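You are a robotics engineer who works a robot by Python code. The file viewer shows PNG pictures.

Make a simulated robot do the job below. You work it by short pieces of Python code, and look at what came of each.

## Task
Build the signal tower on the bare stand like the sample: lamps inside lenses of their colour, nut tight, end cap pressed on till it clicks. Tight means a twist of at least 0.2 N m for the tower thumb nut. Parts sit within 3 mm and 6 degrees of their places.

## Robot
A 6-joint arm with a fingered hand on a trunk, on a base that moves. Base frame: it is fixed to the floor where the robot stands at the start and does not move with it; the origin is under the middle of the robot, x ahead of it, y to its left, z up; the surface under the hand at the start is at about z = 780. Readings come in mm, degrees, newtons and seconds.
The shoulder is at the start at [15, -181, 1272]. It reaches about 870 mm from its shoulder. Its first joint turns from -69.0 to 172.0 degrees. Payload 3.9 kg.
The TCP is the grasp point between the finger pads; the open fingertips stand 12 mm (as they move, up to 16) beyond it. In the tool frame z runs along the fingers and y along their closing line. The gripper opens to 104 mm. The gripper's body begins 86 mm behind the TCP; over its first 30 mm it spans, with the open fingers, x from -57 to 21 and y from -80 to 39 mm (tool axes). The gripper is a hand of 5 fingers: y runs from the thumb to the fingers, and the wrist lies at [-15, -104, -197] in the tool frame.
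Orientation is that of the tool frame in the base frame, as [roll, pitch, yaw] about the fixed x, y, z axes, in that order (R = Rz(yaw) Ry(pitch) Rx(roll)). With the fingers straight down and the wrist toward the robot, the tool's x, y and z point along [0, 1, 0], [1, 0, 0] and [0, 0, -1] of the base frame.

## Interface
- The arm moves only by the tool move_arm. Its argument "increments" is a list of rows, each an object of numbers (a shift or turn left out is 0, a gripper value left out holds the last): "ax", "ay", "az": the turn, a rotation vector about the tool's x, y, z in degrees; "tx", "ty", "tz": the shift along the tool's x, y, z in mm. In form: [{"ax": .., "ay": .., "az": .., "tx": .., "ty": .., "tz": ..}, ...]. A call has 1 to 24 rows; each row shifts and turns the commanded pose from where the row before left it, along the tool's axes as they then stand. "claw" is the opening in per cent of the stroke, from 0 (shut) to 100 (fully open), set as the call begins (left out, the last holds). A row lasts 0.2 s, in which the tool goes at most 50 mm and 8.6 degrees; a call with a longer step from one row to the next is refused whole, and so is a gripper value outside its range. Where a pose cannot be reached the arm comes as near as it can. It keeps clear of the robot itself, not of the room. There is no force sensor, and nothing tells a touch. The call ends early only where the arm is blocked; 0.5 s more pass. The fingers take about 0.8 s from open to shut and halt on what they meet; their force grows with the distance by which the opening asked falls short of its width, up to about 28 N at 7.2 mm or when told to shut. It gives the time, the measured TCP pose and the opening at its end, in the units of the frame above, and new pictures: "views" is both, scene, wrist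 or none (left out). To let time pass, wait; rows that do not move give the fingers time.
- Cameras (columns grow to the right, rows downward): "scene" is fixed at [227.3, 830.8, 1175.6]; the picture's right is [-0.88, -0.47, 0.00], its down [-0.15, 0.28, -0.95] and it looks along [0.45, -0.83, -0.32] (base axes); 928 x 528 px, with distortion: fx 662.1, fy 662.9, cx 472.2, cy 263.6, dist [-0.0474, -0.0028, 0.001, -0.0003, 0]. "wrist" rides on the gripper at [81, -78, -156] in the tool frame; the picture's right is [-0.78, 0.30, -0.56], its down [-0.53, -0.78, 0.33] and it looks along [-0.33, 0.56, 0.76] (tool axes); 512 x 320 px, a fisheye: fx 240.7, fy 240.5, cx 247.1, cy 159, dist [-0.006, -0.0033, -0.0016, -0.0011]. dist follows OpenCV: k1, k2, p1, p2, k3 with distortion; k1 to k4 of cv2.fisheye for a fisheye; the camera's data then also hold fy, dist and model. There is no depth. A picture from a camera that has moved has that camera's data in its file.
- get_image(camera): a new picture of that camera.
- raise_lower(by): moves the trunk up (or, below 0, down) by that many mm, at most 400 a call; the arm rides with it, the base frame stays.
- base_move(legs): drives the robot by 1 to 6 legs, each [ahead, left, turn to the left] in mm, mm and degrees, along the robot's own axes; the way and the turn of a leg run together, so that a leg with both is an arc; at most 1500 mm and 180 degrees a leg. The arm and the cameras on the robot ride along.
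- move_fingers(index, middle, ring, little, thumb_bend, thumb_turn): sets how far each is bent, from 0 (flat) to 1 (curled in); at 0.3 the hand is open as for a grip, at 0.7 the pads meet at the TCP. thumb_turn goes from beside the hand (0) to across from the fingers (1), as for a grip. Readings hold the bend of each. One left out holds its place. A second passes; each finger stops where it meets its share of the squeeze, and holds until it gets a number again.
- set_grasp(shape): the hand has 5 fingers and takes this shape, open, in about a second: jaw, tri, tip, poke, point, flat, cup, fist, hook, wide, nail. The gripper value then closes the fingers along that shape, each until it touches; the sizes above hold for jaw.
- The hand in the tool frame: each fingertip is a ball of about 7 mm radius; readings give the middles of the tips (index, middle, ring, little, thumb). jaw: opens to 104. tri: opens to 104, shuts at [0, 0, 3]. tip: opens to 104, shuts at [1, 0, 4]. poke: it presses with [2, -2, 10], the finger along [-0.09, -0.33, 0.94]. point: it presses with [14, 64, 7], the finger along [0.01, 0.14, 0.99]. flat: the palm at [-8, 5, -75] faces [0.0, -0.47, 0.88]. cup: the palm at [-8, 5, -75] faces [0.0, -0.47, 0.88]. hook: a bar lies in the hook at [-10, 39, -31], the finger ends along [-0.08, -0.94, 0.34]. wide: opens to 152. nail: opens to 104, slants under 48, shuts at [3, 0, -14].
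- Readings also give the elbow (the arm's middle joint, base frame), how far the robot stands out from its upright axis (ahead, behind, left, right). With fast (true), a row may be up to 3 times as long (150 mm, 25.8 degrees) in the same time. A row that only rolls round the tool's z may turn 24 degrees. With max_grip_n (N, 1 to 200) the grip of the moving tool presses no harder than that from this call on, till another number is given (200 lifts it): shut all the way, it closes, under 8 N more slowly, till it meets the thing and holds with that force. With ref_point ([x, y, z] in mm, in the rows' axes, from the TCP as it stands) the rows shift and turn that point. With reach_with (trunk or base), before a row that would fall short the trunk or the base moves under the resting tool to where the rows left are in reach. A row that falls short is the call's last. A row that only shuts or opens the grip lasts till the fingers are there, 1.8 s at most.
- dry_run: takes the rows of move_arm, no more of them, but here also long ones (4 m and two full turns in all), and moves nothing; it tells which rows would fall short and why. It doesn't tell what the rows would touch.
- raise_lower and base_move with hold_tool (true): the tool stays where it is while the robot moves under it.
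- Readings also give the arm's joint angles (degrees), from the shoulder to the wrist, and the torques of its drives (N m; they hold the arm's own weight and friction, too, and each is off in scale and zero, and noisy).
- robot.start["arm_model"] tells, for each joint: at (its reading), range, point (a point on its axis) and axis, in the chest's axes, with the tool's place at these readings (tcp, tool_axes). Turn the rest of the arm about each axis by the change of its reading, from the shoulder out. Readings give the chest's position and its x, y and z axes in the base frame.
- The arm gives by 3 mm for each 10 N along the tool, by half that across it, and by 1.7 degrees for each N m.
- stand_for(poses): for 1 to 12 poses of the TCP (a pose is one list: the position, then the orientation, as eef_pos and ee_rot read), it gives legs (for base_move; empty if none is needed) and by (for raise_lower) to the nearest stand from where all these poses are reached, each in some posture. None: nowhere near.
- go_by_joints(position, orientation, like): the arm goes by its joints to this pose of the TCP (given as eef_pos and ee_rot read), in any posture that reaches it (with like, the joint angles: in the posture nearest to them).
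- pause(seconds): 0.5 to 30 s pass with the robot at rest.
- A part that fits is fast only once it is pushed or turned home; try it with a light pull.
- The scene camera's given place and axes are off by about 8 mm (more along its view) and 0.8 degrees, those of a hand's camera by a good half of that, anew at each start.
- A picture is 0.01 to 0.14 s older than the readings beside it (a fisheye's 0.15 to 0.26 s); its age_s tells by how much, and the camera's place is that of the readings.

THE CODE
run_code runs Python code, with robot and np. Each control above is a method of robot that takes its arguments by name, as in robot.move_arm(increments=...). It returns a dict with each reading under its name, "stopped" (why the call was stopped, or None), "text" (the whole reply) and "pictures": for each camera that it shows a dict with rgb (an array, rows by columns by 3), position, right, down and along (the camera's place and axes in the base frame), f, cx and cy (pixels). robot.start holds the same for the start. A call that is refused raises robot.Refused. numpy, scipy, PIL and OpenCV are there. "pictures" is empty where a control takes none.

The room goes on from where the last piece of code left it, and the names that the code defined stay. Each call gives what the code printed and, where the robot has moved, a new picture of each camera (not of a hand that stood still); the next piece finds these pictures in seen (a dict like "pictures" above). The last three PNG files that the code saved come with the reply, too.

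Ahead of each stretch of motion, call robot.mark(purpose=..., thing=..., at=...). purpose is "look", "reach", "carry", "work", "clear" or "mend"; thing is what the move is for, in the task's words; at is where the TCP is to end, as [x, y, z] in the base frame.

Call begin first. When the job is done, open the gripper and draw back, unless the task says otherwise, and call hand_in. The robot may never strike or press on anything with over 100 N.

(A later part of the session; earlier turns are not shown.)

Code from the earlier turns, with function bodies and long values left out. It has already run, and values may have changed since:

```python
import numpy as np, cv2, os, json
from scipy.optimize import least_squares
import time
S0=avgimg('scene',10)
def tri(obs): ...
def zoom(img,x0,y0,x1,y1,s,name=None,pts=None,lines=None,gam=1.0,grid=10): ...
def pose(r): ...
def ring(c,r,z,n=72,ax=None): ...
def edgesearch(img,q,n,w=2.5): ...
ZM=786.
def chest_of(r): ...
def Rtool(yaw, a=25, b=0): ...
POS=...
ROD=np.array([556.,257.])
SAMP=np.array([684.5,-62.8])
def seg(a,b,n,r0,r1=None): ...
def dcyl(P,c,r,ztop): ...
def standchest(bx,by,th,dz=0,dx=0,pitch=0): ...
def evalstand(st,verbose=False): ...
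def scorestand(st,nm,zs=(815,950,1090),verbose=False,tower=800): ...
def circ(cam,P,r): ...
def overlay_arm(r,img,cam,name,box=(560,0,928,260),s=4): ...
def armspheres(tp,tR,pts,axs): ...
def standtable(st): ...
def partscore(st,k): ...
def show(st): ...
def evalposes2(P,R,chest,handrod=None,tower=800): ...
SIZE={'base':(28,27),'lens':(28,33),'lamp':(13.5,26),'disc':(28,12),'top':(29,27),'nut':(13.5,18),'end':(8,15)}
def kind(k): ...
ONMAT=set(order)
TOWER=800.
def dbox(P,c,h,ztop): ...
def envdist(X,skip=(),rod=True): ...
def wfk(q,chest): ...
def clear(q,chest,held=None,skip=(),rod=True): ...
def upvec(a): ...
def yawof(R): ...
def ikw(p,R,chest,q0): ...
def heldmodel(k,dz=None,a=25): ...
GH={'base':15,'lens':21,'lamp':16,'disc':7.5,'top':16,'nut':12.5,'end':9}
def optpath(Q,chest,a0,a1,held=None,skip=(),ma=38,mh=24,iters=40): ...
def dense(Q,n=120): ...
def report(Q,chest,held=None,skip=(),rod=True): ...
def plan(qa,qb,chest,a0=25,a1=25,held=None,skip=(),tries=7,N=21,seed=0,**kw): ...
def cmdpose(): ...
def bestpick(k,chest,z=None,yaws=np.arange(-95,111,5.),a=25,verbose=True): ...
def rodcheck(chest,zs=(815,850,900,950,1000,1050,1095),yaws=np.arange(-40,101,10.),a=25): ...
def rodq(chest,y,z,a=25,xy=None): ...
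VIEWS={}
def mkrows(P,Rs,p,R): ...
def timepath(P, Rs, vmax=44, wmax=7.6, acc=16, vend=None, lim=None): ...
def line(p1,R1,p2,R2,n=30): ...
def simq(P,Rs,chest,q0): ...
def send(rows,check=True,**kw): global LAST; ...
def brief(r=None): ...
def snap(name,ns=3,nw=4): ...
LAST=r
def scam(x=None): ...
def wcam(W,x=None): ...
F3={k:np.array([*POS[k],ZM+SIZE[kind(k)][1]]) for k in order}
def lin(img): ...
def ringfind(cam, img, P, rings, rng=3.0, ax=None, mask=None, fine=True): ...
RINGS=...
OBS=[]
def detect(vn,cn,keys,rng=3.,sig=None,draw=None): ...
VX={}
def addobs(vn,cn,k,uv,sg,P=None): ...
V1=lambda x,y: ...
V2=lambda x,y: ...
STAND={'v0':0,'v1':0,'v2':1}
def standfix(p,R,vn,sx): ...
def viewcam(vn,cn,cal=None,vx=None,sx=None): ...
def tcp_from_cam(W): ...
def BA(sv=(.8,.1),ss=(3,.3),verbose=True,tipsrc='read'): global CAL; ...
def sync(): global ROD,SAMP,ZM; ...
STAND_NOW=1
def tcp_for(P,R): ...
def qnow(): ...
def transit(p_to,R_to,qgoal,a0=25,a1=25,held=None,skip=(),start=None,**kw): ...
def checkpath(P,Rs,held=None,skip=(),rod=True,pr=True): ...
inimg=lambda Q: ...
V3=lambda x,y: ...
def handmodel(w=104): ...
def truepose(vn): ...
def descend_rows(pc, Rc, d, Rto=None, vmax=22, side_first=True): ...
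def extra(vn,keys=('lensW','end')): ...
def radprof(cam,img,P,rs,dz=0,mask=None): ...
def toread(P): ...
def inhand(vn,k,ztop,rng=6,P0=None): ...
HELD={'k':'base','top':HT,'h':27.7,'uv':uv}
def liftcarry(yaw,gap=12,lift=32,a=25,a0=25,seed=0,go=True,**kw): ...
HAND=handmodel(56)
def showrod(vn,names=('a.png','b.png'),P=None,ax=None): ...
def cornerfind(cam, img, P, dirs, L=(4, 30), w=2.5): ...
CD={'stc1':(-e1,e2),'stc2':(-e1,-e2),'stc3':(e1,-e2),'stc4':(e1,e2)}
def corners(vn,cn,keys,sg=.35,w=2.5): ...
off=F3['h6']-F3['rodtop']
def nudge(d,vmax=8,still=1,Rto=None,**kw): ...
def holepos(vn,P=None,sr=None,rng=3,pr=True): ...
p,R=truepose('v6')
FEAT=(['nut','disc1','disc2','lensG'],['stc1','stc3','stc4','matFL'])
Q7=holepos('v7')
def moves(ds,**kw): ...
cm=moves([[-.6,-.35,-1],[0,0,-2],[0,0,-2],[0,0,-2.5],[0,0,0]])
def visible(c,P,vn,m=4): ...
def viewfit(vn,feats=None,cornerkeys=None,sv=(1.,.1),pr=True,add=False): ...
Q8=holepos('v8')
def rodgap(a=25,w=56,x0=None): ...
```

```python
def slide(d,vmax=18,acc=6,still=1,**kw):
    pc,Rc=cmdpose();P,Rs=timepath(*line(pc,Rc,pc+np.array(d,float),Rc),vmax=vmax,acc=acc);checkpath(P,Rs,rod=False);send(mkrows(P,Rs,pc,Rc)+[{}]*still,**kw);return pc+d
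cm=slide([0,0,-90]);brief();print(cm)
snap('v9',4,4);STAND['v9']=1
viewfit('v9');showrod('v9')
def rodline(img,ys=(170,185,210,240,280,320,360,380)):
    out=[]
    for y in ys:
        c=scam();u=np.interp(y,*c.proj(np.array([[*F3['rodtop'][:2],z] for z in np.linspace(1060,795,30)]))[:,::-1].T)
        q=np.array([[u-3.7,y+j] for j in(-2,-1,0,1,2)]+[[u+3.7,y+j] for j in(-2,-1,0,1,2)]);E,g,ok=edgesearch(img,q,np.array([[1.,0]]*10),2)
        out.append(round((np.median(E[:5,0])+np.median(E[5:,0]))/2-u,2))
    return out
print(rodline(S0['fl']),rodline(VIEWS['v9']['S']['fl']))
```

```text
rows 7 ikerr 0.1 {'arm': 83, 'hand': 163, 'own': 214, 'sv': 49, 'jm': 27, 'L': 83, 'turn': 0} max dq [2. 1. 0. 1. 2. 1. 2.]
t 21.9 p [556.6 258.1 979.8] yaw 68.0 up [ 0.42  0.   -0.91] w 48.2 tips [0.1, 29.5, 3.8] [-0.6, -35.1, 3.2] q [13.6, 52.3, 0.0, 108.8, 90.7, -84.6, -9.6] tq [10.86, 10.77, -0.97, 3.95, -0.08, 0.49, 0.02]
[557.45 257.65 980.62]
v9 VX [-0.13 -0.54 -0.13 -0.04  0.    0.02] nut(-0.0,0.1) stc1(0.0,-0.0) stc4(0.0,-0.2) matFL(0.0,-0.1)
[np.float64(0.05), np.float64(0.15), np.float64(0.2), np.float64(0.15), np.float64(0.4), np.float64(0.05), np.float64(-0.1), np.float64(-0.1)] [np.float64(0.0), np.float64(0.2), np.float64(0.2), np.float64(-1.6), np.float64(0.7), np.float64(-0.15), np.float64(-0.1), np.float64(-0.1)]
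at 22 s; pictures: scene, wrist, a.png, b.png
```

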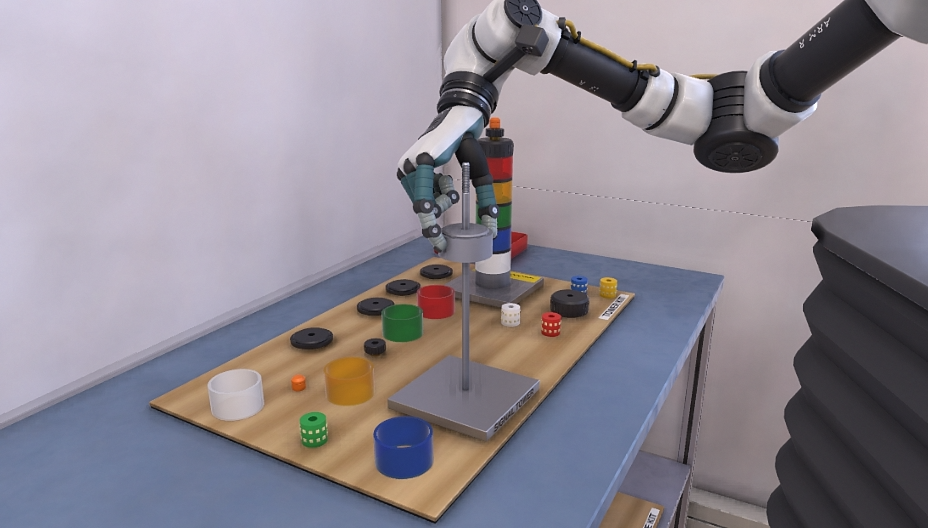

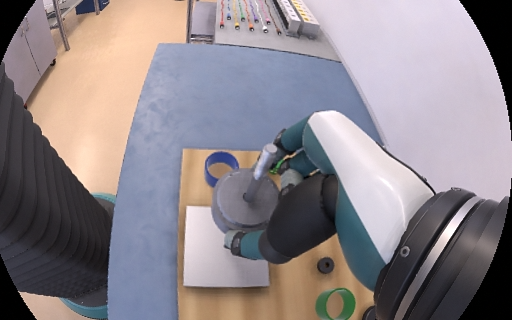

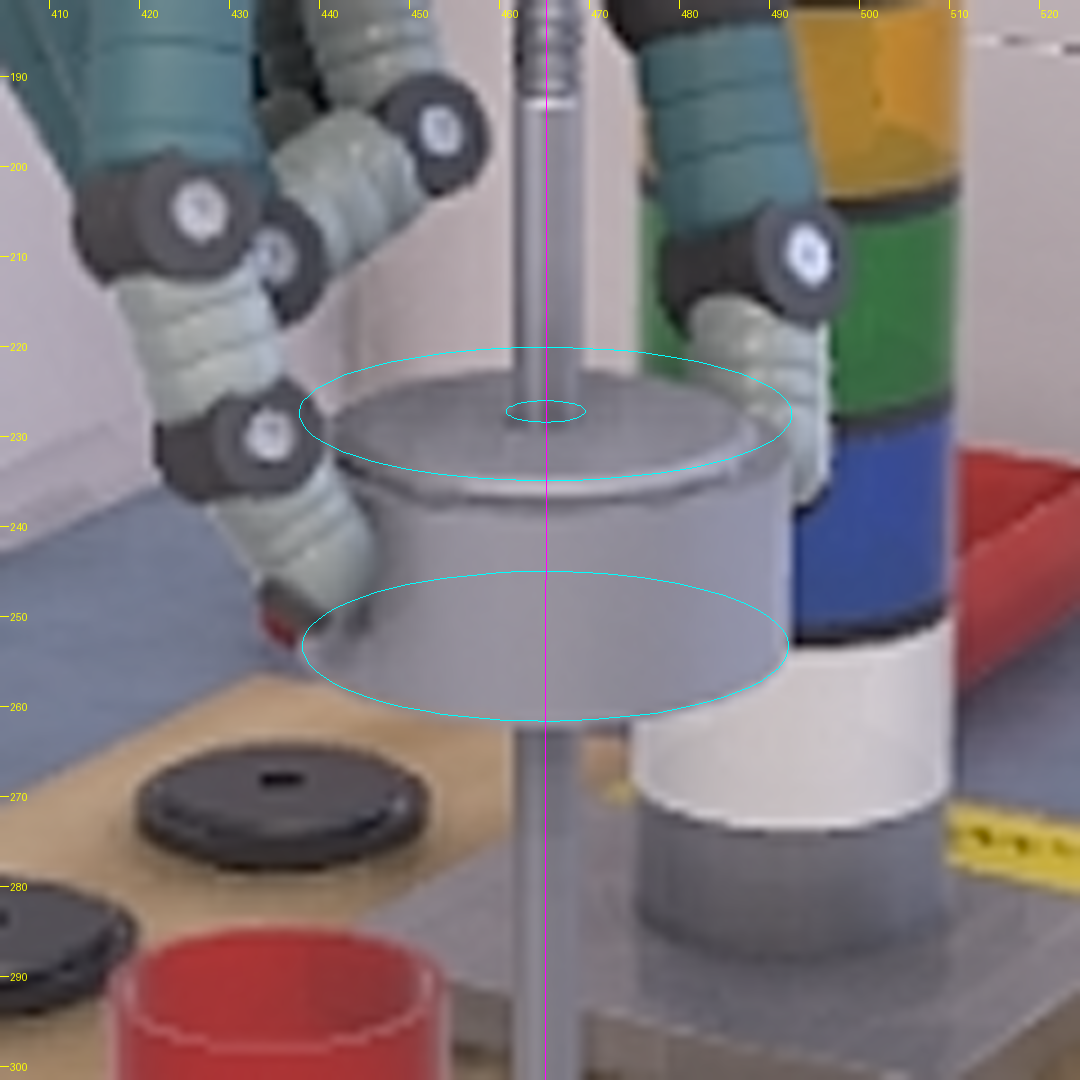

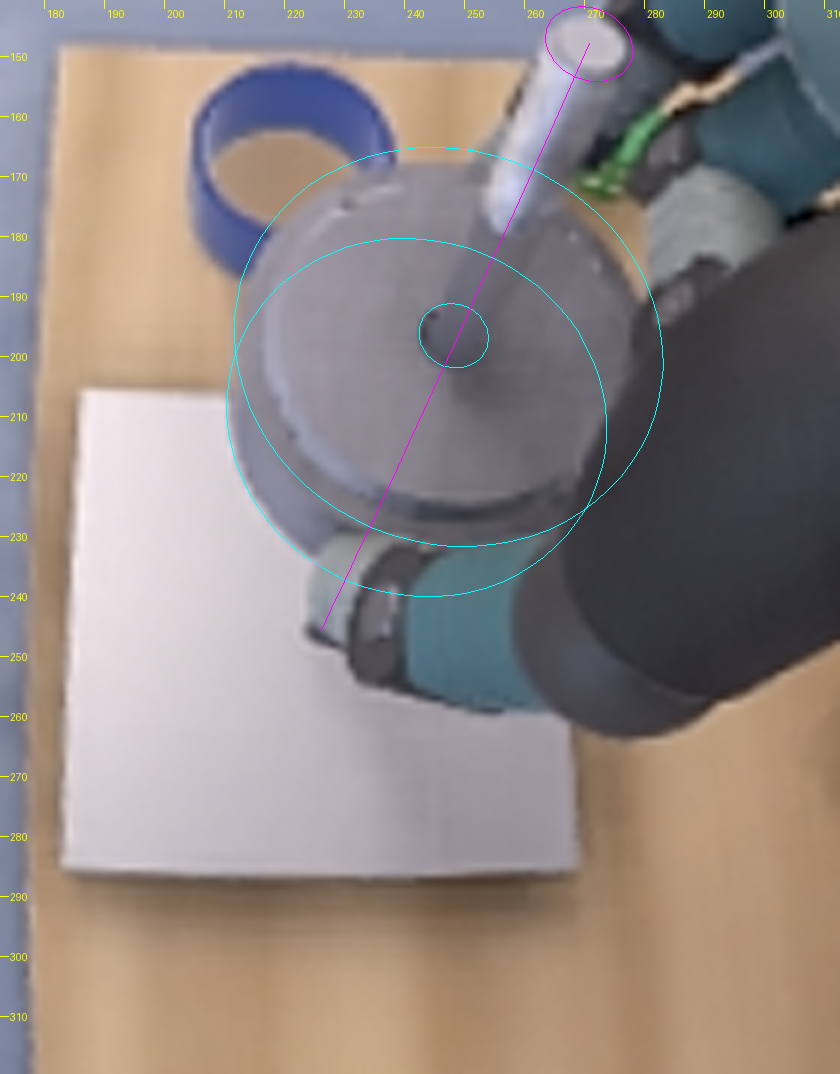

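```python
viewfit('v9',add=True,pr=False);c=viewcam('v9','W');uv,sc=ringfind(c,VIEWS['v9']['W']['fl'],F3['rodtop'],[(3.3,0,0)],2);print(uv-c.proj(F3['rodtop']));addobs('v9','W','rodtop',uv,.4)
BA(tipsrc='cam',sv=(1.,.1),verbose=False);sync();print(F3['rodtop'],F3['rodfoot'])
p,R=truepose('v9');top=p+R@HELD['top'];print(top)
dz=F3['rodfoot'][2]+27.7-top[2]-.3;print(dz)
cm=slide([0,0,dz],vmax=22,acc=5);brief();print(cm)
snap('v10',4,4);STAND['v10']=1
viewfit('v10');showrod('v10');p,R=truepose('v10');print(p+R@HELD['top'],rodline(VIEWS['v10']['S']['fl']))
```

```text
[-0.25 -0.05]
cost 21.4 n 302 147 CAL {'S': array([11.7 , -1.44, -4.32, -0.16,  0.18,  0.22]), 'W': array([-1.06,  3.24, -2.01, -0.01, -0.23,  0.11])} sd {'S': array([3.6 , 3.12, 1.36, 0.06, 0.08, 0.19]), 'W': array([0.49, 0.56, 0.77, 0.1 , 0.11, 0.14])} SX {0: array([0., 0., 0.]), 1: array([ 2.81,  1.55, -0.1 ])}
[ 556.1   257.42 1055.34] [556.17 257.45 801.75]
[555.96 258.   988.6 ]
-159.4522259761997
rows 11 ikerr 0.2 {'arm': 47, 'hand': 11, 'own': 151, 'sv': 58, 'jm': 30, 'L': 153, 'turn': 0} max dq [1. 2. 0. 3. 2. 0. 3.]
t 24.7 p [556.  257.6 821.4] yaw 67.9 up [ 0.42  0.   -0.91] w 48.2 tips [0.1, 29.5, 3.8] [-1.2, -34.2, 2.9] q [9.6, 35.8, 0.0, 91.1, 76.1, -82.2, -30.0] tq [8.92, 9.33, -0.78, 5.67, -0.09, 0.12, 0.01]
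[557.34 257.79 821.38]
v10 VX [-1.44 -1.59  1.47  0.    0.03  0.02] lensB(-0.1,0.3) lampG(-0.3,0.3) lensW(0.2,-0.2) stc3(0.0,-0.6) stc4(0.2,-0.1) matFL(0.2,-0.1)
[555.43 256.2  830.89] [np.float64(-0.2), np.float64(0.0), np.float64(0.15), np.float64(0.15), np.float64(0.1), np.float64(-0.15), np.float64(0.6), np.float64(-1.7)]
at 25 s; pictures: scene, wrist, a.png, b.png
```

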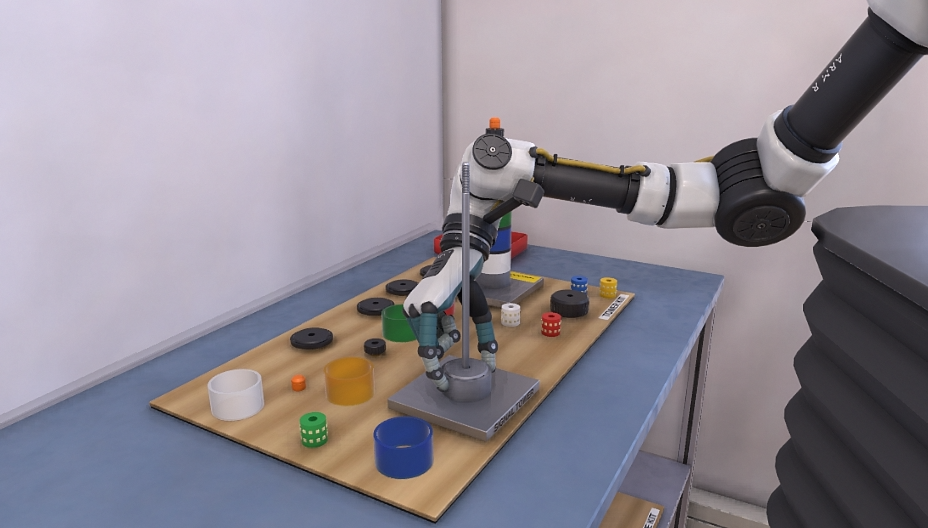

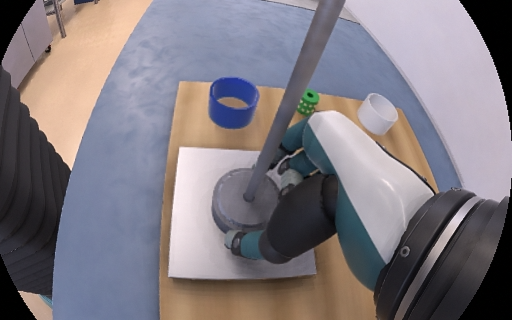

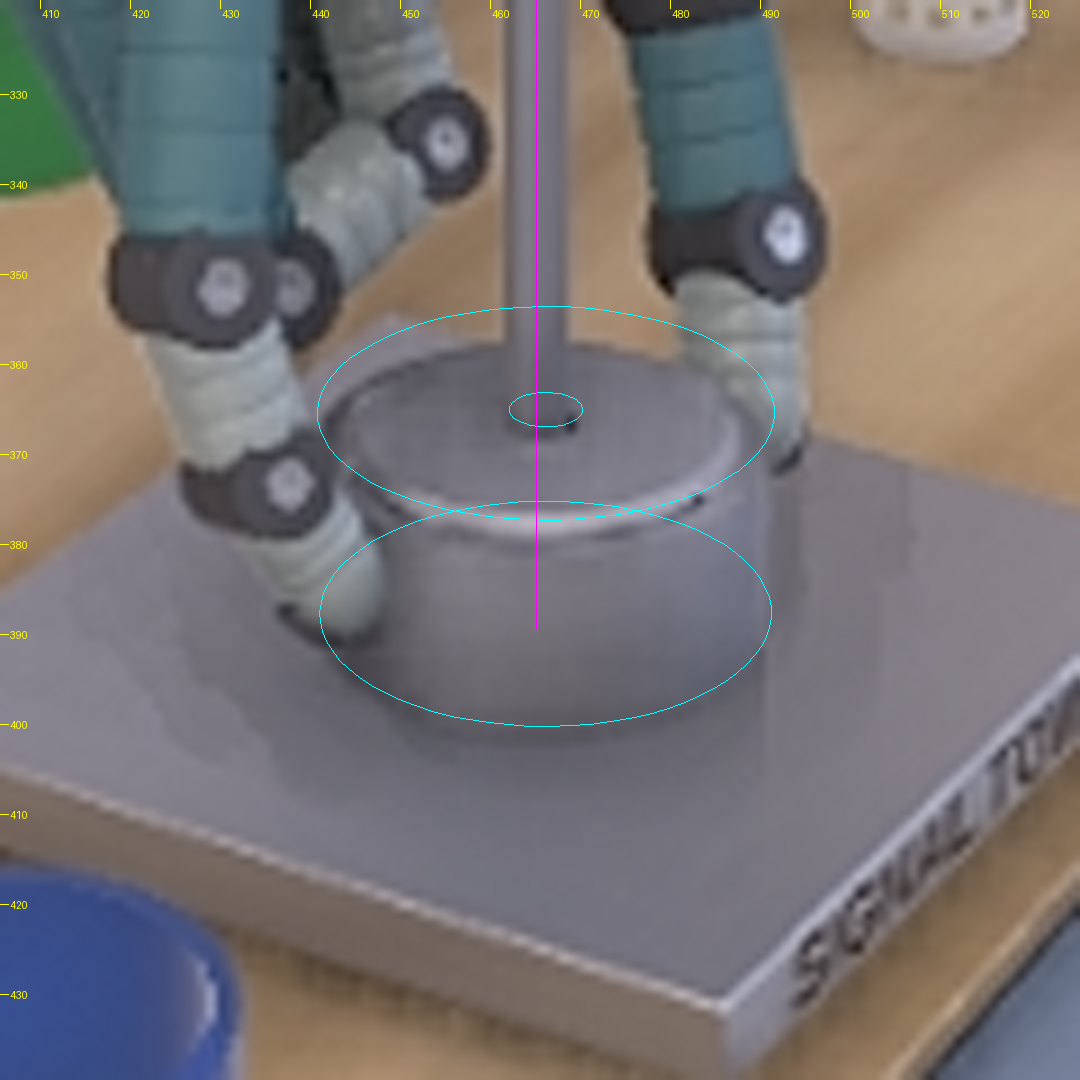

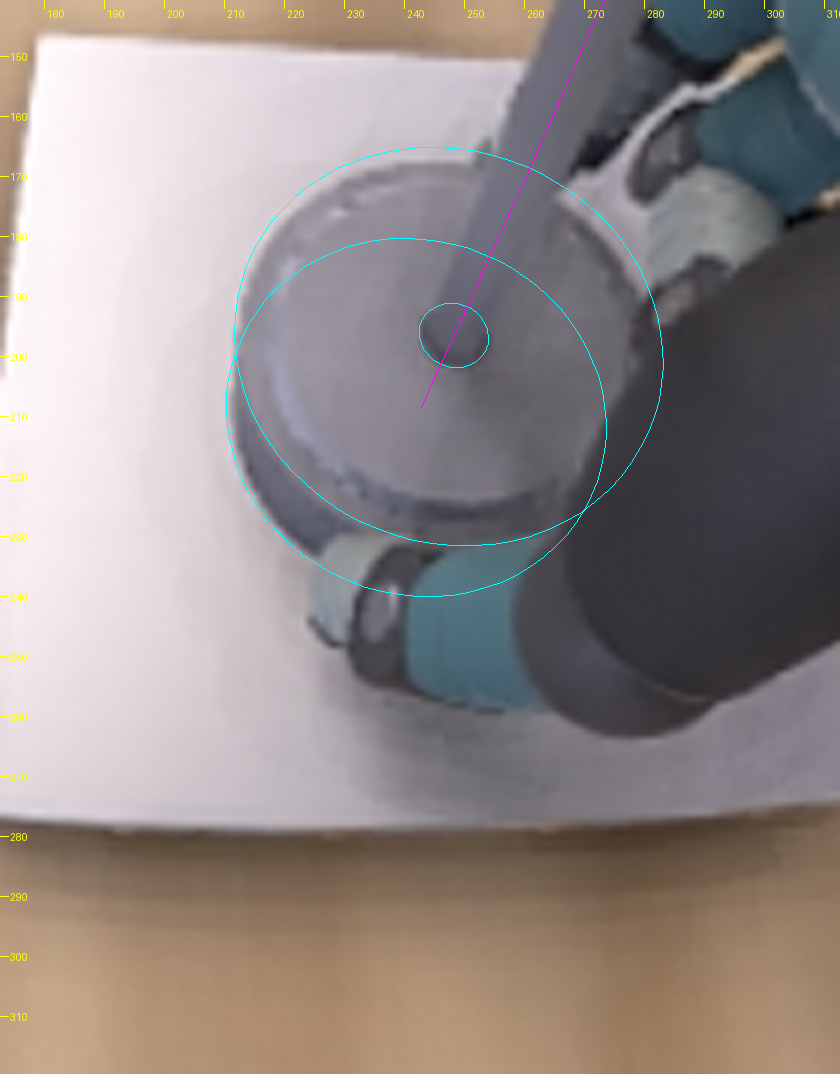

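```python
TOWER=829.2;ZTOP={'base':829.2};HELD=None
GH.update({'lamp':17})
HAND=handmodel(44)
BW=bestpick('lampW',chest_of(LAST),z=ZM+GH['lamp']+3.5)
```

```text
-95.0 [ -3.  25.   0.  94. -19. -94. 132.] {'arm': 37, 'hand': 9, 'own': 103, 'sv': 75, 'jm': 12, 'tall': 73}
-90.0 [ -6.  26.   0.  96. -17. -90. 130.] {'arm': 52, 'hand': 9, 'own': 108, 'sv': 71, 'jm': 15, 'tall': 70}
-85.0 [ -8.  28.   0.  98. -16. -87. 128.] {'arm': 66, 'hand': 9, 'own': 115, 'sv': 67, 'jm': 19, 'tall': 66}
-80.0 [-11.  30.   0. 100. -14. -83. 126.] {'arm': 81, 'hand': 6, 'own': 122, 'sv': 63, 'jm': 23, 'tall': 63}
-75.0 [-14.  32.   0. 101. -13. -80. 124.] {'arm': 95, 'hand': 4, 'own': 131, 'sv': 59, 'jm': 27, 'tall': 60}
-70.0 [-16.  35.   0. 103. -11. -75. 122.] {'arm': 100, 'hand': 5, 'own': 141, 'sv': 53, 'jm': 31, 'tall': 58}
-65.0 [-19.  37.   0. 104.  -9. -71. 121.] {'arm': 99, 'hand': 6, 'own': 152, 'sv': 47, 'jm': 30, 'tall': 55}
-60.0 [-22.  40.   0. 104.  -7. -67. 120.] {'arm': 99, 'hand': 7, 'own': 164, 'sv': 39, 'jm': 30, 'tall': 54}
-55.0 [-24.  43.   0. 104.  -5. -62. 119.] {'arm': 98, 'hand': 7, 'own': 176, 'sv': 29, 'jm': 30, 'tall': 52}
-50.0 [-27.  46.   0. 104.  -4. -57. 118.] {'arm': 98, 'hand': 9, 'own': 189, 'sv': 8, 'jm': 23, 'tall': 51}
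30.0 [-17.  68.   0.  79. 116. -41. -31.] {'arm': 43, 'hand': 10, 'own': 252, 'sv': 16, 'jm': 16, 'tall': 13}
35.0 [-12.  66.   0.  76. 114. -49. -35.] {'arm': 34, 'hand': 10, 'own': 249, 'sv': 24, 'jm': 29, 'tall': 13}
40.0 [ -7.  63.   0.  72. 111. -56. -39.] {'arm': 24, 'hand': 10, 'own': 241, 'sv': 32, 'jm': 37, 'tall': 10}
45.0 [ -2.  61.   0.  68. 108. -63. -44.] {'arm': 12, 'hand': 8, 'own': 234, 'sv': 37, 'jm': 43, 'tall': 8}
at 25 s; pictures: none, as the robot has not moved
```

```python
def retreat_path(pc,Rc,back=38,up=26):
    xp=np.cross([0,0,1.],Rc[:,1]);xp/=np.linalg.norm(xp);t=np.linspace(0,1,14)[:,None]
    return pc-xp*back*t**1.2+np.array([0,0,up])*t,np.array([Rc]*14)
pc,Rc=cmdpose();chest=chest_of(LAST)
HAND=handmodel(74)
P1,R1=retreat_path(pc,Rc)
for y in (35,-85):
    Rg=Rtool(y);pre=tcp_for([*POS['lampW'],ZM+GH['lamp']+42],Rg)
    t=time.time();P2,R2=transit(pre,Rg,BW[y][2],start=(P1[-1],Rc));P,Rs=timepath(np.vstack([P1,P2[1:]]),np.concatenate([R1,R2[1:]]));checkpath(P,Rs);print(np.c_[P,yawof(Rs)][::2].round().tolist(),time.time()-t)
    Q,c,rep=plan(BW[y][2],rodq(chest,68,1088),chest,held=heldmodel('lampW'),skip=('lampW',));print('carry',rep)
```

```text
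transit {'arm': 33, 'hand': 11, 'own': 165, 'sv': 32, 'jm': 29, 'L': 209, 'turn': 33} 2217
rows 8 ikerr 0.2 {'arm': 33, 'hand': 8, 'own': 155, 'sv': 32, 'jm': 29, 'L': 239, 'turn': 33} max dq [10. 11.  0.  4. 13. 13.  5.]
[[566.0, 254.0, 830.0, 68.0], [588.0, 206.0, 848.0, 61.0], [582.0, 118.0, 848.0, 47.0], [597.0, 50.0, 848.0, 36.0]] 2.032691717147827
carry {'arm': 34, 'hand': 10, 'own': 249, 'sv': 24, 'jm': 26, 'L': 348, 'turn': 33}
transit {'arm': 68, 'hand': 24, 'own': 131, 'sv': 70, 'jm': 21, 'L': 222, 'turn': 153} 17275
rows 24 ikerr 0.1 {'arm': 53, 'hand': 8, 'own': 131, 'sv': 70, 'jm': 21, 'L': 255, 'turn': 153} max dq [ 4.  2.  0.  4.  8.  6. 11.]
[[566.0, 254.0, 829.0, 68.0], [596.0, 242.0, 847.0, 62.0], [605.0, 237.0, 848.0, 47.0], [614.0, 228.0, 849.0, 33.0], [621.0, 214.0, 850.0, 18.0], [625.0, 194.0, 851.0, 3.0], [627.0, 171.0, 851.0, -12.0], [626.0, 146.0, 851.0, -26.0], [621.0, 119.0, 851.0, -41.0], [615.0, 91.0, 851.0, -56.0], [607.0, 64.0, 850.0, -71.0], [601.0, 43.0, 850.0, -83.0]] 2.4103376865386963
carry {'arm': 66, 'hand': 10, 'own': 137, 'sv': 35, 'jm': 19, 'L': 389, 'turn': 153}
at 25 s; pictures: scene, wrist
```

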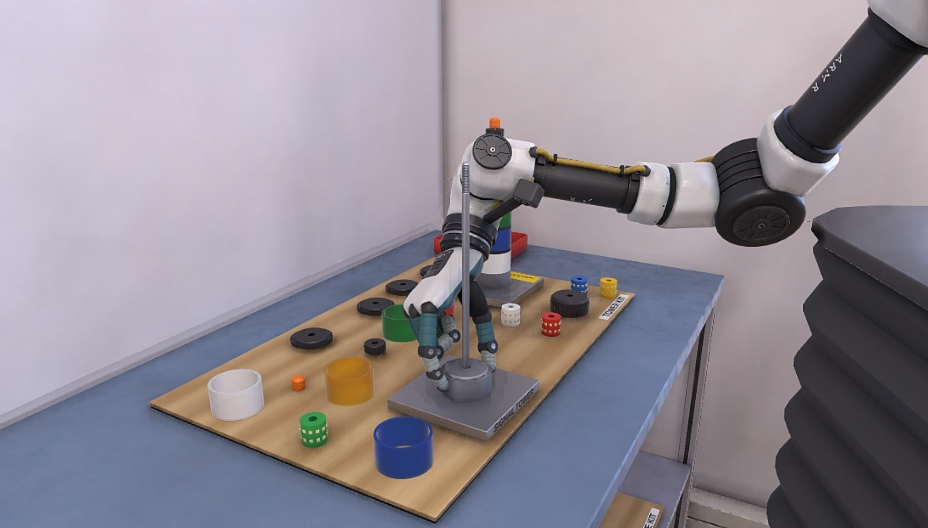

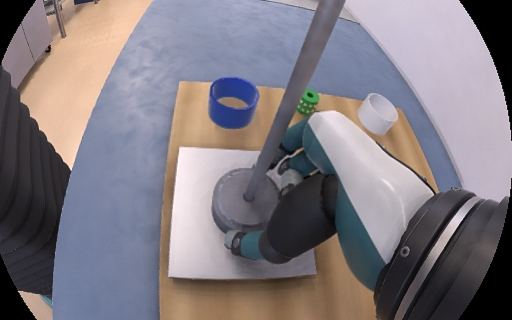

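```python
HAND=handmodel(56)
def overlay_hand(vn,name,s=5):
    c=scam();p,R=truepose(vn);X=p+HAND[:,:3]@R.T;L=[(circ(c,x,r),(255,255,0)) for x,r in zip(X,HAND[:,3])];a=np.vstack([l[0] for l in L]);x0,y0=a.min(0)-10;x1,y1=a.max(0)+10
    zoom(VIEWS[vn]['S']['fl'],x0,y0,x1,y1,s,name,lines=L,gam=.7)
overlay_hand('v10','a.png');overlay_hand('v2','b.png',6)
Rg=Rtool(35);pg=tcp_for([*POS['lampW'],ZM+17],Rg);X=pg+HAND[:,:3]@Rg.T;d=dcyl(X,SAMP,28,1028)-HAND[:,3];i=np.argsort(d)[:4];print(d[i],HAND[i])
```

```text
[10.97 11.37 19.22 20.25] [[ -45.      8.33  -85.33   14.  ]
 [ -45.    -13.33  -96.67   14.  ]
 [ -45.     30.    -74.     14.  ]
 [ -45.    -35.   -108.     14.  ]]
at 25 s; pictures: a.png, b.png
```

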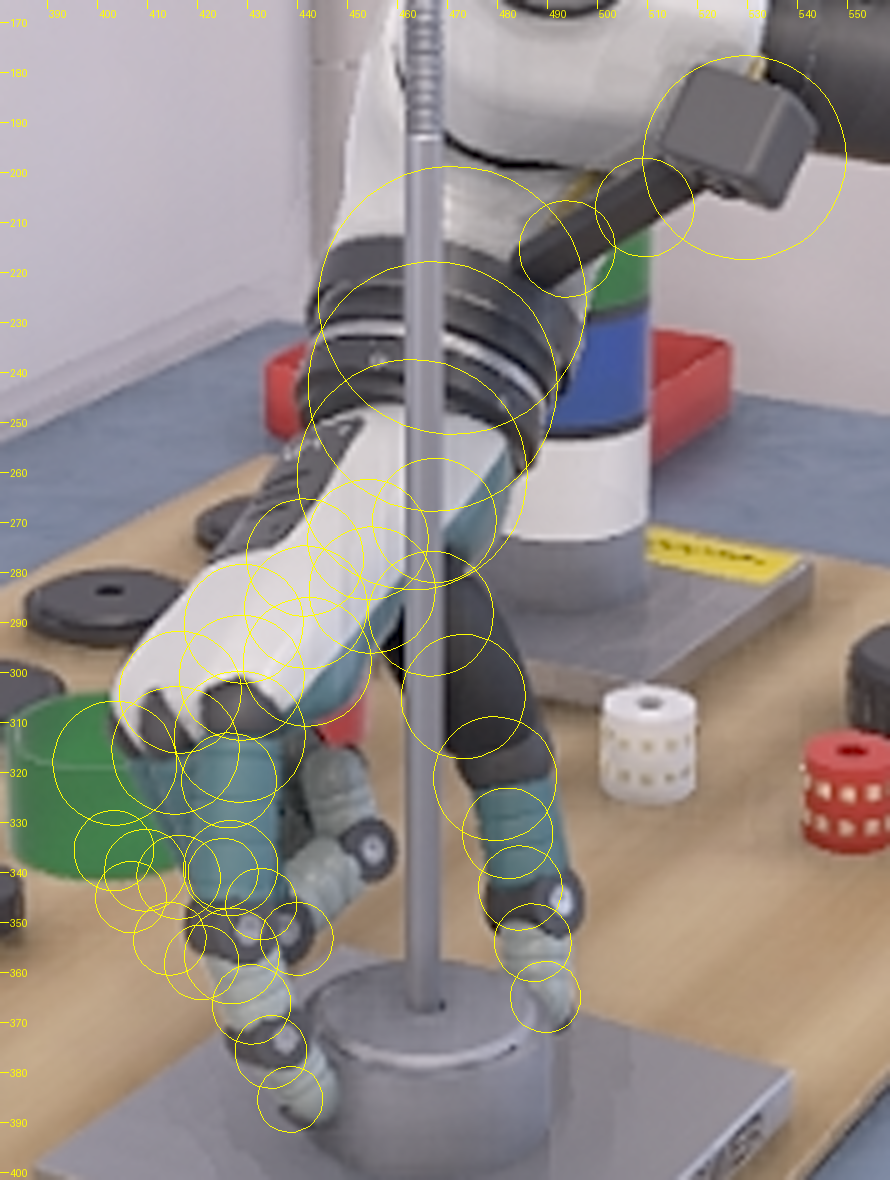

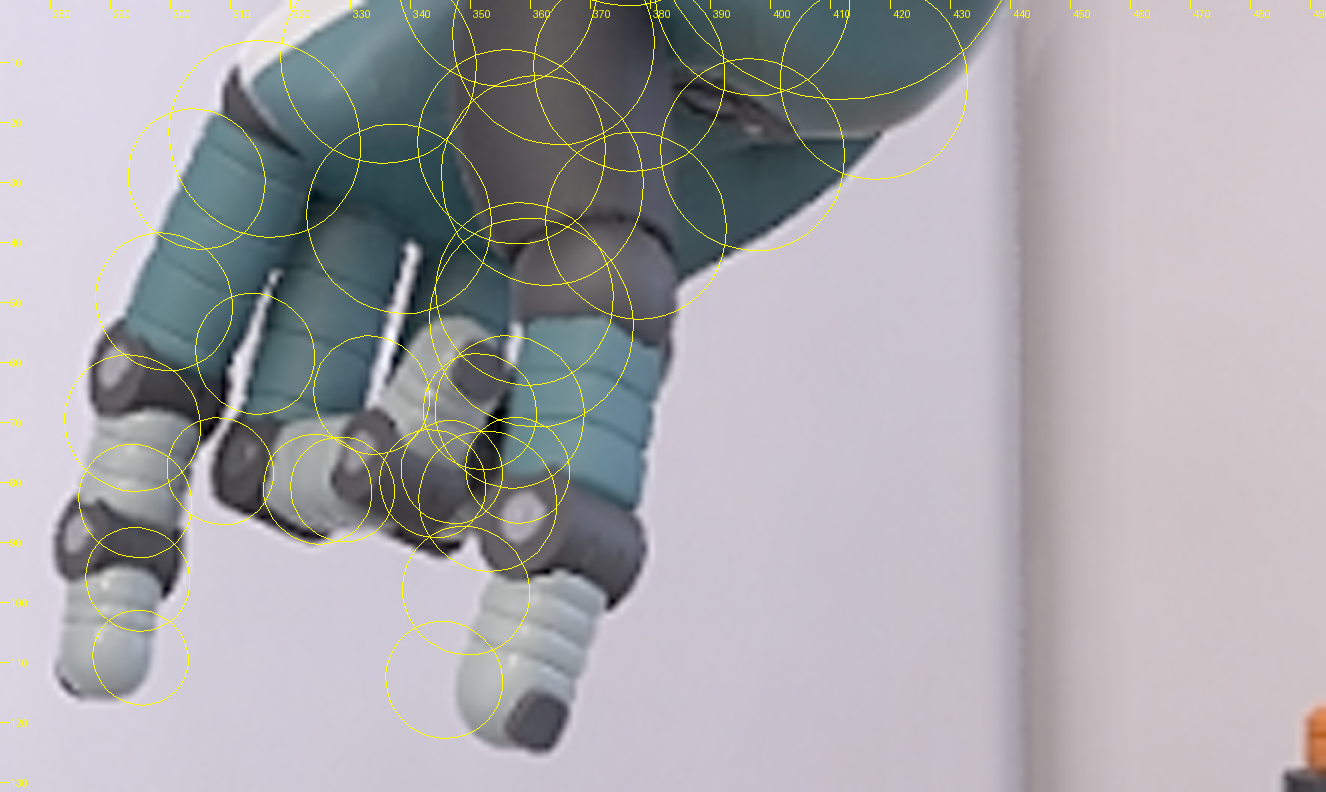

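```python
def release_and_go(k,yaw,qgoal,wopen,hover=42,a=25,a0=25,back=38,up=26,seed=0,dry=False,thing=None,**kw):
    global HAND
    HAND=handmodel(wopen);pc,Rc=cmdpose();P1,R1=retreat_path(pc,Rc,back,up);Rg=Rtool(yaw,a)
    pre=tcp_for([*POS[k],ZM+GH[kind(k)]+hover],Rg)
    P2,R2=transit(pre,Rg,qgoal,a0,a,start=(P1[-1],Rc),seed=seed,**kw)
    lim=np.r_[np.full(len(P1),24.),np.full(len(P2)-1,99.)]
    P,Rs=timepath(np.vstack([P1,P2[1:]]),np.concatenate([R1,R2[1:]]),lim=lim,acc=13);checkpath(P,Rs);checkpath(P[3:],Rs[3:]);print(np.c_[P,yawof(Rs)][::2].round().tolist())
    rows=mkrows(P,Rs,pc,Rc)+[{}]
    return rows,pre
NAME={'base':'grey tower base','lampW':'white lamp','lampB':'blue lamp','lampG':'green lamp','lampY':'amber lamp','lampR':'red lamp','lensW':'white lens','lensB':'blue lens','lensG':'green lens','lensY':'amber lens','lensR':'red lens','top':'black top cap','nut':'tower thumb nut','end':'end cap','disc1':'black spacer disc','disc2':'black spacer disc','disc3':'black spacer disc','disc4':'black spacer disc'}
fl=lambda v:[float(x) for x in v]
def let_go(prev,k,rows,pre,wopen,wnext):
    t=robot.dry_run(increments=rows[:24])['text'];assert t.startswith('every row'),t
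    robot.mark(purpose='clear',thing=NAME[prev],at=fl(pose(LAST)[0]))
    send([{}],check=False,claw=wopen/1.04)
    robot.mark(purpose='reach',thing=NAME[k],at=fl(pre-[0,0,42]))
    send(rows,check=False)
NV=[10]
def newview(ns=3,nw=4,fit=True,add=False,pr=True):
    NV[0]+=1;vn='v%d'%NV[0];snap(vn,ns,nw);STAND[vn]=STAND_NOW
    if fit:viewfit(vn,add=add,pr=pr)
    return vn
def showpick(vn,k,name='a.png'):
    c=viewcam(vn,'W');r,h=SIZE[kind(k)];u=c.proj(F3[k]);p,R=truepose(vn);T=p+np.array(VIEWS[vn]['r']['fingertips'])@R.T
    zoom(VIEWS[vn]['W']['fl'],u[0]-70,u[1]-75,u[0]+70,u[1]+70,5.5,name,lines=[c.proj(ring(F3[k],4.5,0)),c.proj(ring(F3[k],r,0)),circ(c,T[0],7),circ(c,T[4],8)],gam=.8)
rows,pre=release_and_go('lampW',35,BW[35][2],72)
let_go('base','lampW',rows,pre,72,44);brief();print(pre)
vn=newview();showpick(vn,'lampW')
```

```text
transit {'arm': 33, 'hand': 11, 'own': 165, 'sv': 32, 'jm': 29, 'L': 210, 'turn': 33} 2217
rows 9 ikerr 0.2 {'arm': 33, 'hand': 7, 'own': 155, 'sv': 32, 'jm': 30, 'L': 240, 'turn': 33} max dq [11. 11.  0.  4. 13. 13.  4.]
rows 6 ikerr 0.2 {'arm': 33, 'hand': 11, 'own': 195, 'sv': 32, 'jm': 37, 'L': 159, 'turn': 25} max dq [11. 11.  0.  4. 13. 13.  4.]
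[[565.0, 255.0, 829.0, 68.0], [591.0, 230.0, 848.0, 66.0], [581.0, 150.0, 848.0, 53.0], [589.0, 70.0, 847.0, 40.0], [602.0, 38.0, 850.0, 35.0]]
t 28.3 p [604.   39.  848.5] yaw 34.9 up [ 0.43  0.   -0.91] w 72.8 tips [-0.1, 43.3, 4.1] [-0.1, -44.3, 2.4] q [-20.2, 76.5, 0.0, 81.0, 126.2, -43.0, -35.7] tq [5.07, 16.61, -1.13, 1.01, 0.01, 0.21, -0.03]
[602.14  37.99 849.58]
numpy/_core/fromnumeric.py:3860: RuntimeWarning: Mean of empty slice.
  return _methods._mean(a, axis=axis, dtype=dtype,
numpy/_core/_methods.py:144: RuntimeWarning: invalid value encountered in scalar divide
  ret = ret.dtype.type(ret / rcount)
v11 VX [-0.57  2.9  -0.01  0.08  0.07  0.51] lensY(0.1,0.0) lensB(0.7,0.1) lensG(-0.3,-0.2) disc1(-0.0,0.2) lampG(0.4,0.2) lampW(-0.1,-0.2) nut(-0.8,-3.7) lampR(0.2,0.7) lensW(0.2,-0.2) stc4(-2.7,1.9) matFL(-0.1,-0.2) matBL(1.6,0.1)
at 28 s; pictures: scene, wrist, a.png
```

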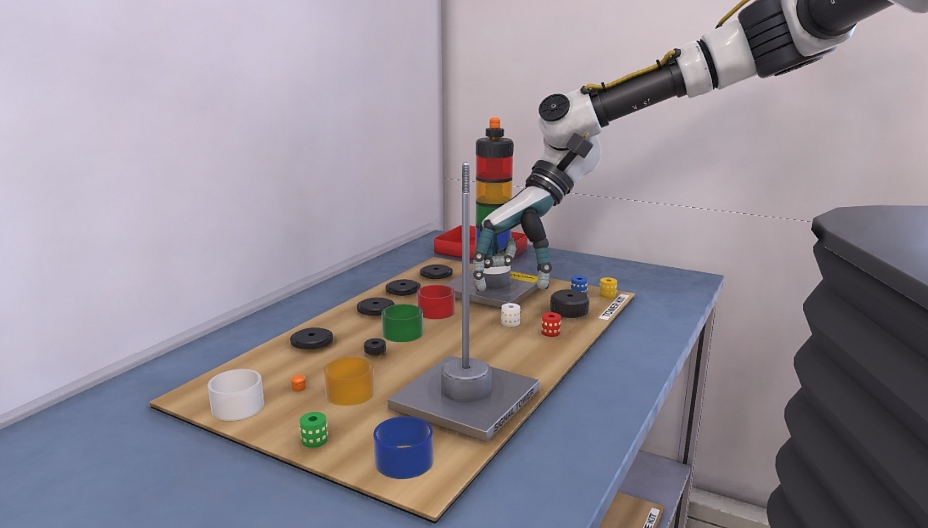

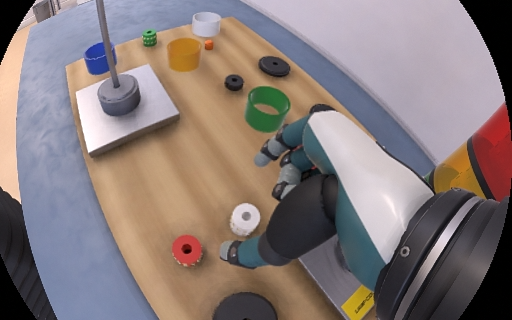

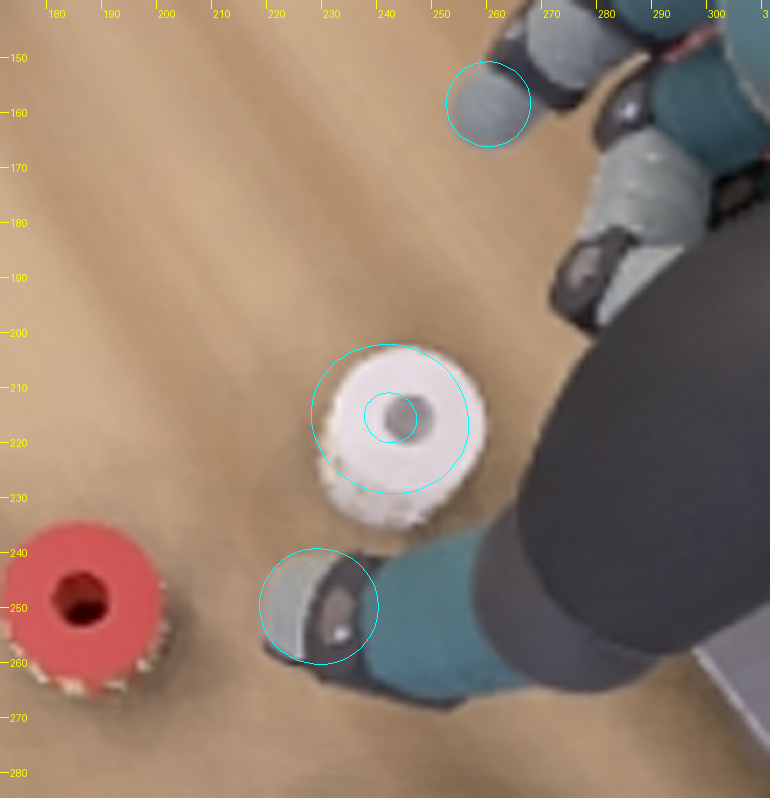

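```python
import warnings;warnings.filterwarnings('ignore')
def viewfit(vn,feats=None,cornerkeys=None,sv=(1.,.1),pr=True,add=False,rngs=(7,2.5)):
    img=VIEWS[vn]['W']['fl'];VX[vn]=np.zeros(6)
    if feats is None: feats=[k for k in ONMAT if k!='end']
    if cornerkeys is None: cornerkeys=list(CD)
    for it,rng in enumerate(rngs):
        c=viewcam(vn,'W');ob=[]
        for k in feats:
            rr=28 if kind(k)=='lens' else 6
            if all(visible(c,P,vn) for P in ring(F3[k],rr,0,6)[:-1]):
                uv,sc=ringfind(c,img,F3[k],RINGS[kind(k)],rng,mask=inimg);ob.append((k,uv,.3))
        for k in cornerkeys:
            if all(visible(c,F3[k]+d*t,vn) for d in CD[k] for t in(0,15,30)):
                try: uv,q=cornerfind(c,img,F3[k],CD[k],w=min(rng,4))
                except Exception: continue
                if max(q)<.35 and np.isfinite(uv).all():ob.append((k,uv,.45))
        def res(x): 
            c=viewcam(vn,'W',vx=x);return np.concatenate([x[:3]/sv[0],x[3:]/sv[1]]+[(c.proj(F3[k])-uv)/s for k,uv,s in ob])
        so=least_squares(res,VX[vn],loss='soft_l1');VX[vn]=so.x
    c=viewcam(vn,'W')
    if pr:print(vn,'VX',so.x,' '.join('%s(%.1f,%.1f)'%(k,*(uv-c.proj(F3[k]))) for k,uv,s in ob))
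    if add:
        for k,uv,s_ in ob:
            if np.abs(uv-c.proj(F3[k])).max()<1.2:addobs(vn,'W',k,uv,s_)
    return ob
viewfit('v11',sv=(3,.4));print(truepose('v11')[0],tcp_from_cam(VIEWS['v11']['W'])[0],pose(LAST)[0],VIEWS['v11']['W']['age_s'],LAST['chest axes'],LAST['robot x, y, heading'])
vn=newview(fit=False);viewfit(vn,sv=(3,.4));showpick(vn,'lampW')
c=scam();p,R=truepose(vn);T=p+np.array(LAST['fingertips'])@R.T
zoom(VIEWS[vn]['S']['fl'],460,220,580,335,8,'b.png',lines=[circ(c,T[0],7),circ(c,T[4],8)],gam=.7)
```

```text
v11 VX [-3.79  4.85 -0.04 -0.02 -0.08  0.7 ] lensY(0.1,-0.0) lensB(-0.0,0.2) lensG(-0.1,0.0) disc1(-0.1,0.1) lampG(0.0,0.2) nut(0.2,-0.0) lampR(0.1,-0.0) lensW(0.3,-0.1) stc1(-0.3,-0.2) stc3(-0.4,-0.3) stc4(-0.0,0.1) matFL(0.0,-0.2) matBL(-0.0,-0.1)
[601.48  43.95 849.23] [603.23  37.76 849.19] [604.   39.  848.5] 0.256 [[0.8804, 0.4739, -0.019], [-0.4739, 0.8806, 0.0046], [0.0189, 0.005, 0.9998]] [51.3, 322.4, 28.6]
v12 VX [-3.84  4.85 -0.02 -0.03 -0.09  0.7 ] lensY(0.1,-0.0) lensB(-0.0,0.2) lensG(-0.1,0.0) disc1(-0.1,0.1) lampG(0.0,0.2) nut(0.1,-0.0) lampR(0.1,0.0) lensW(0.2,-0.1) stc1(-0.3,-0.2) stc3(-0.3,-0.2) stc4(-0.0,0.1) matFL(0.0,-0.3) matBL(-0.0,-0.1)
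at 28 s; pictures: a.png, b.png
```

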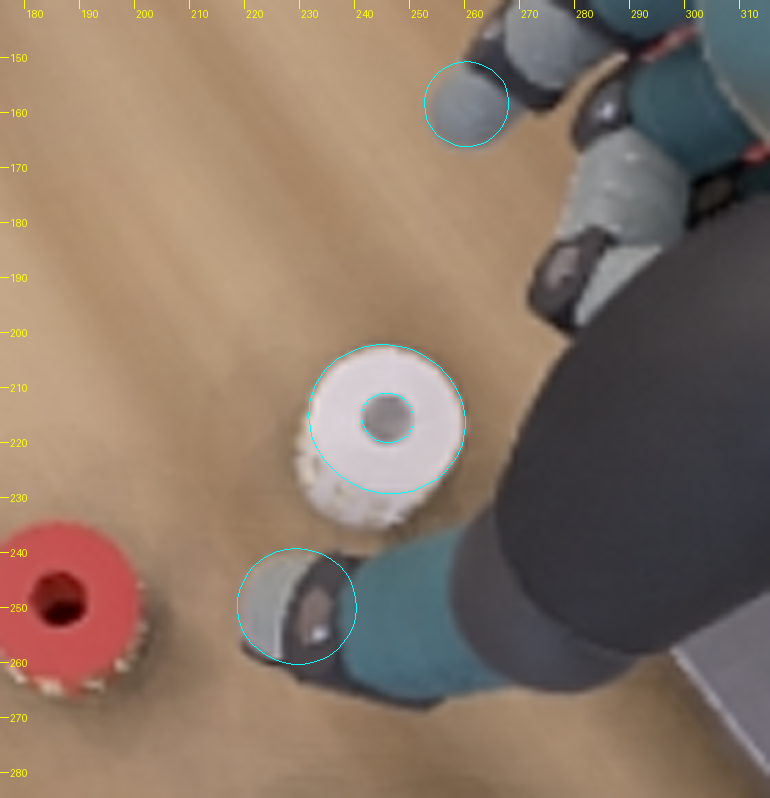

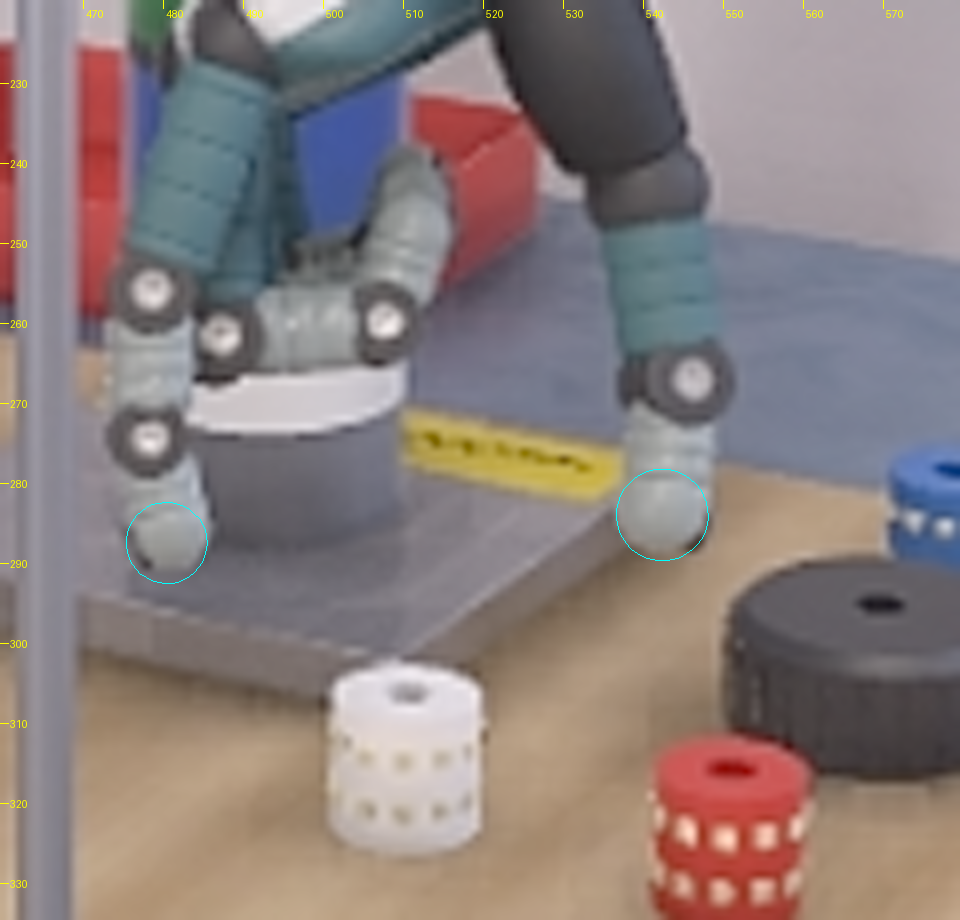

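```python
LAST=robot.pause(seconds=0.5);brief()
vn=newview(fit=False);viewfit(vn,sv=(2,.2));showpick(vn,'lampW');print(truepose(vn)[0])
```

```text
t 28.8 p [603.6  39.  848.4] yaw 34.8 up [ 0.42  0.   -0.91] w 72.8 tips [-0.1, 43.3, 4.1] [-0.1, -44.3, 2.4] q [-20.3, 76.5, 0.0, 81.0, 126.2, -43.0, -35.7] tq [5.96, 15.88, -0.71, 0.87, -0.05, 0.17, 0.06]
v13 VX [-1.41 -0.13  0.27  0.11  0.05 -0.06] lensY(-0.0,0.0) lensB(-0.1,0.2) lensG(-0.0,-0.1) disc1(-0.4,-0.0) lampG(0.1,0.2) lampW(0.0,0.0) nut(0.3,0.1) lampR(0.0,-0.1) lensW(0.3,-0.1) stc1(-0.2,-0.1) stc4(-0.1,0.0) matFL(-0.1,-0.2) matBL(0.0,0.0)
[603.64  38.46 849.31]
at 29 s; pictures: scene, wrist, a.png
```

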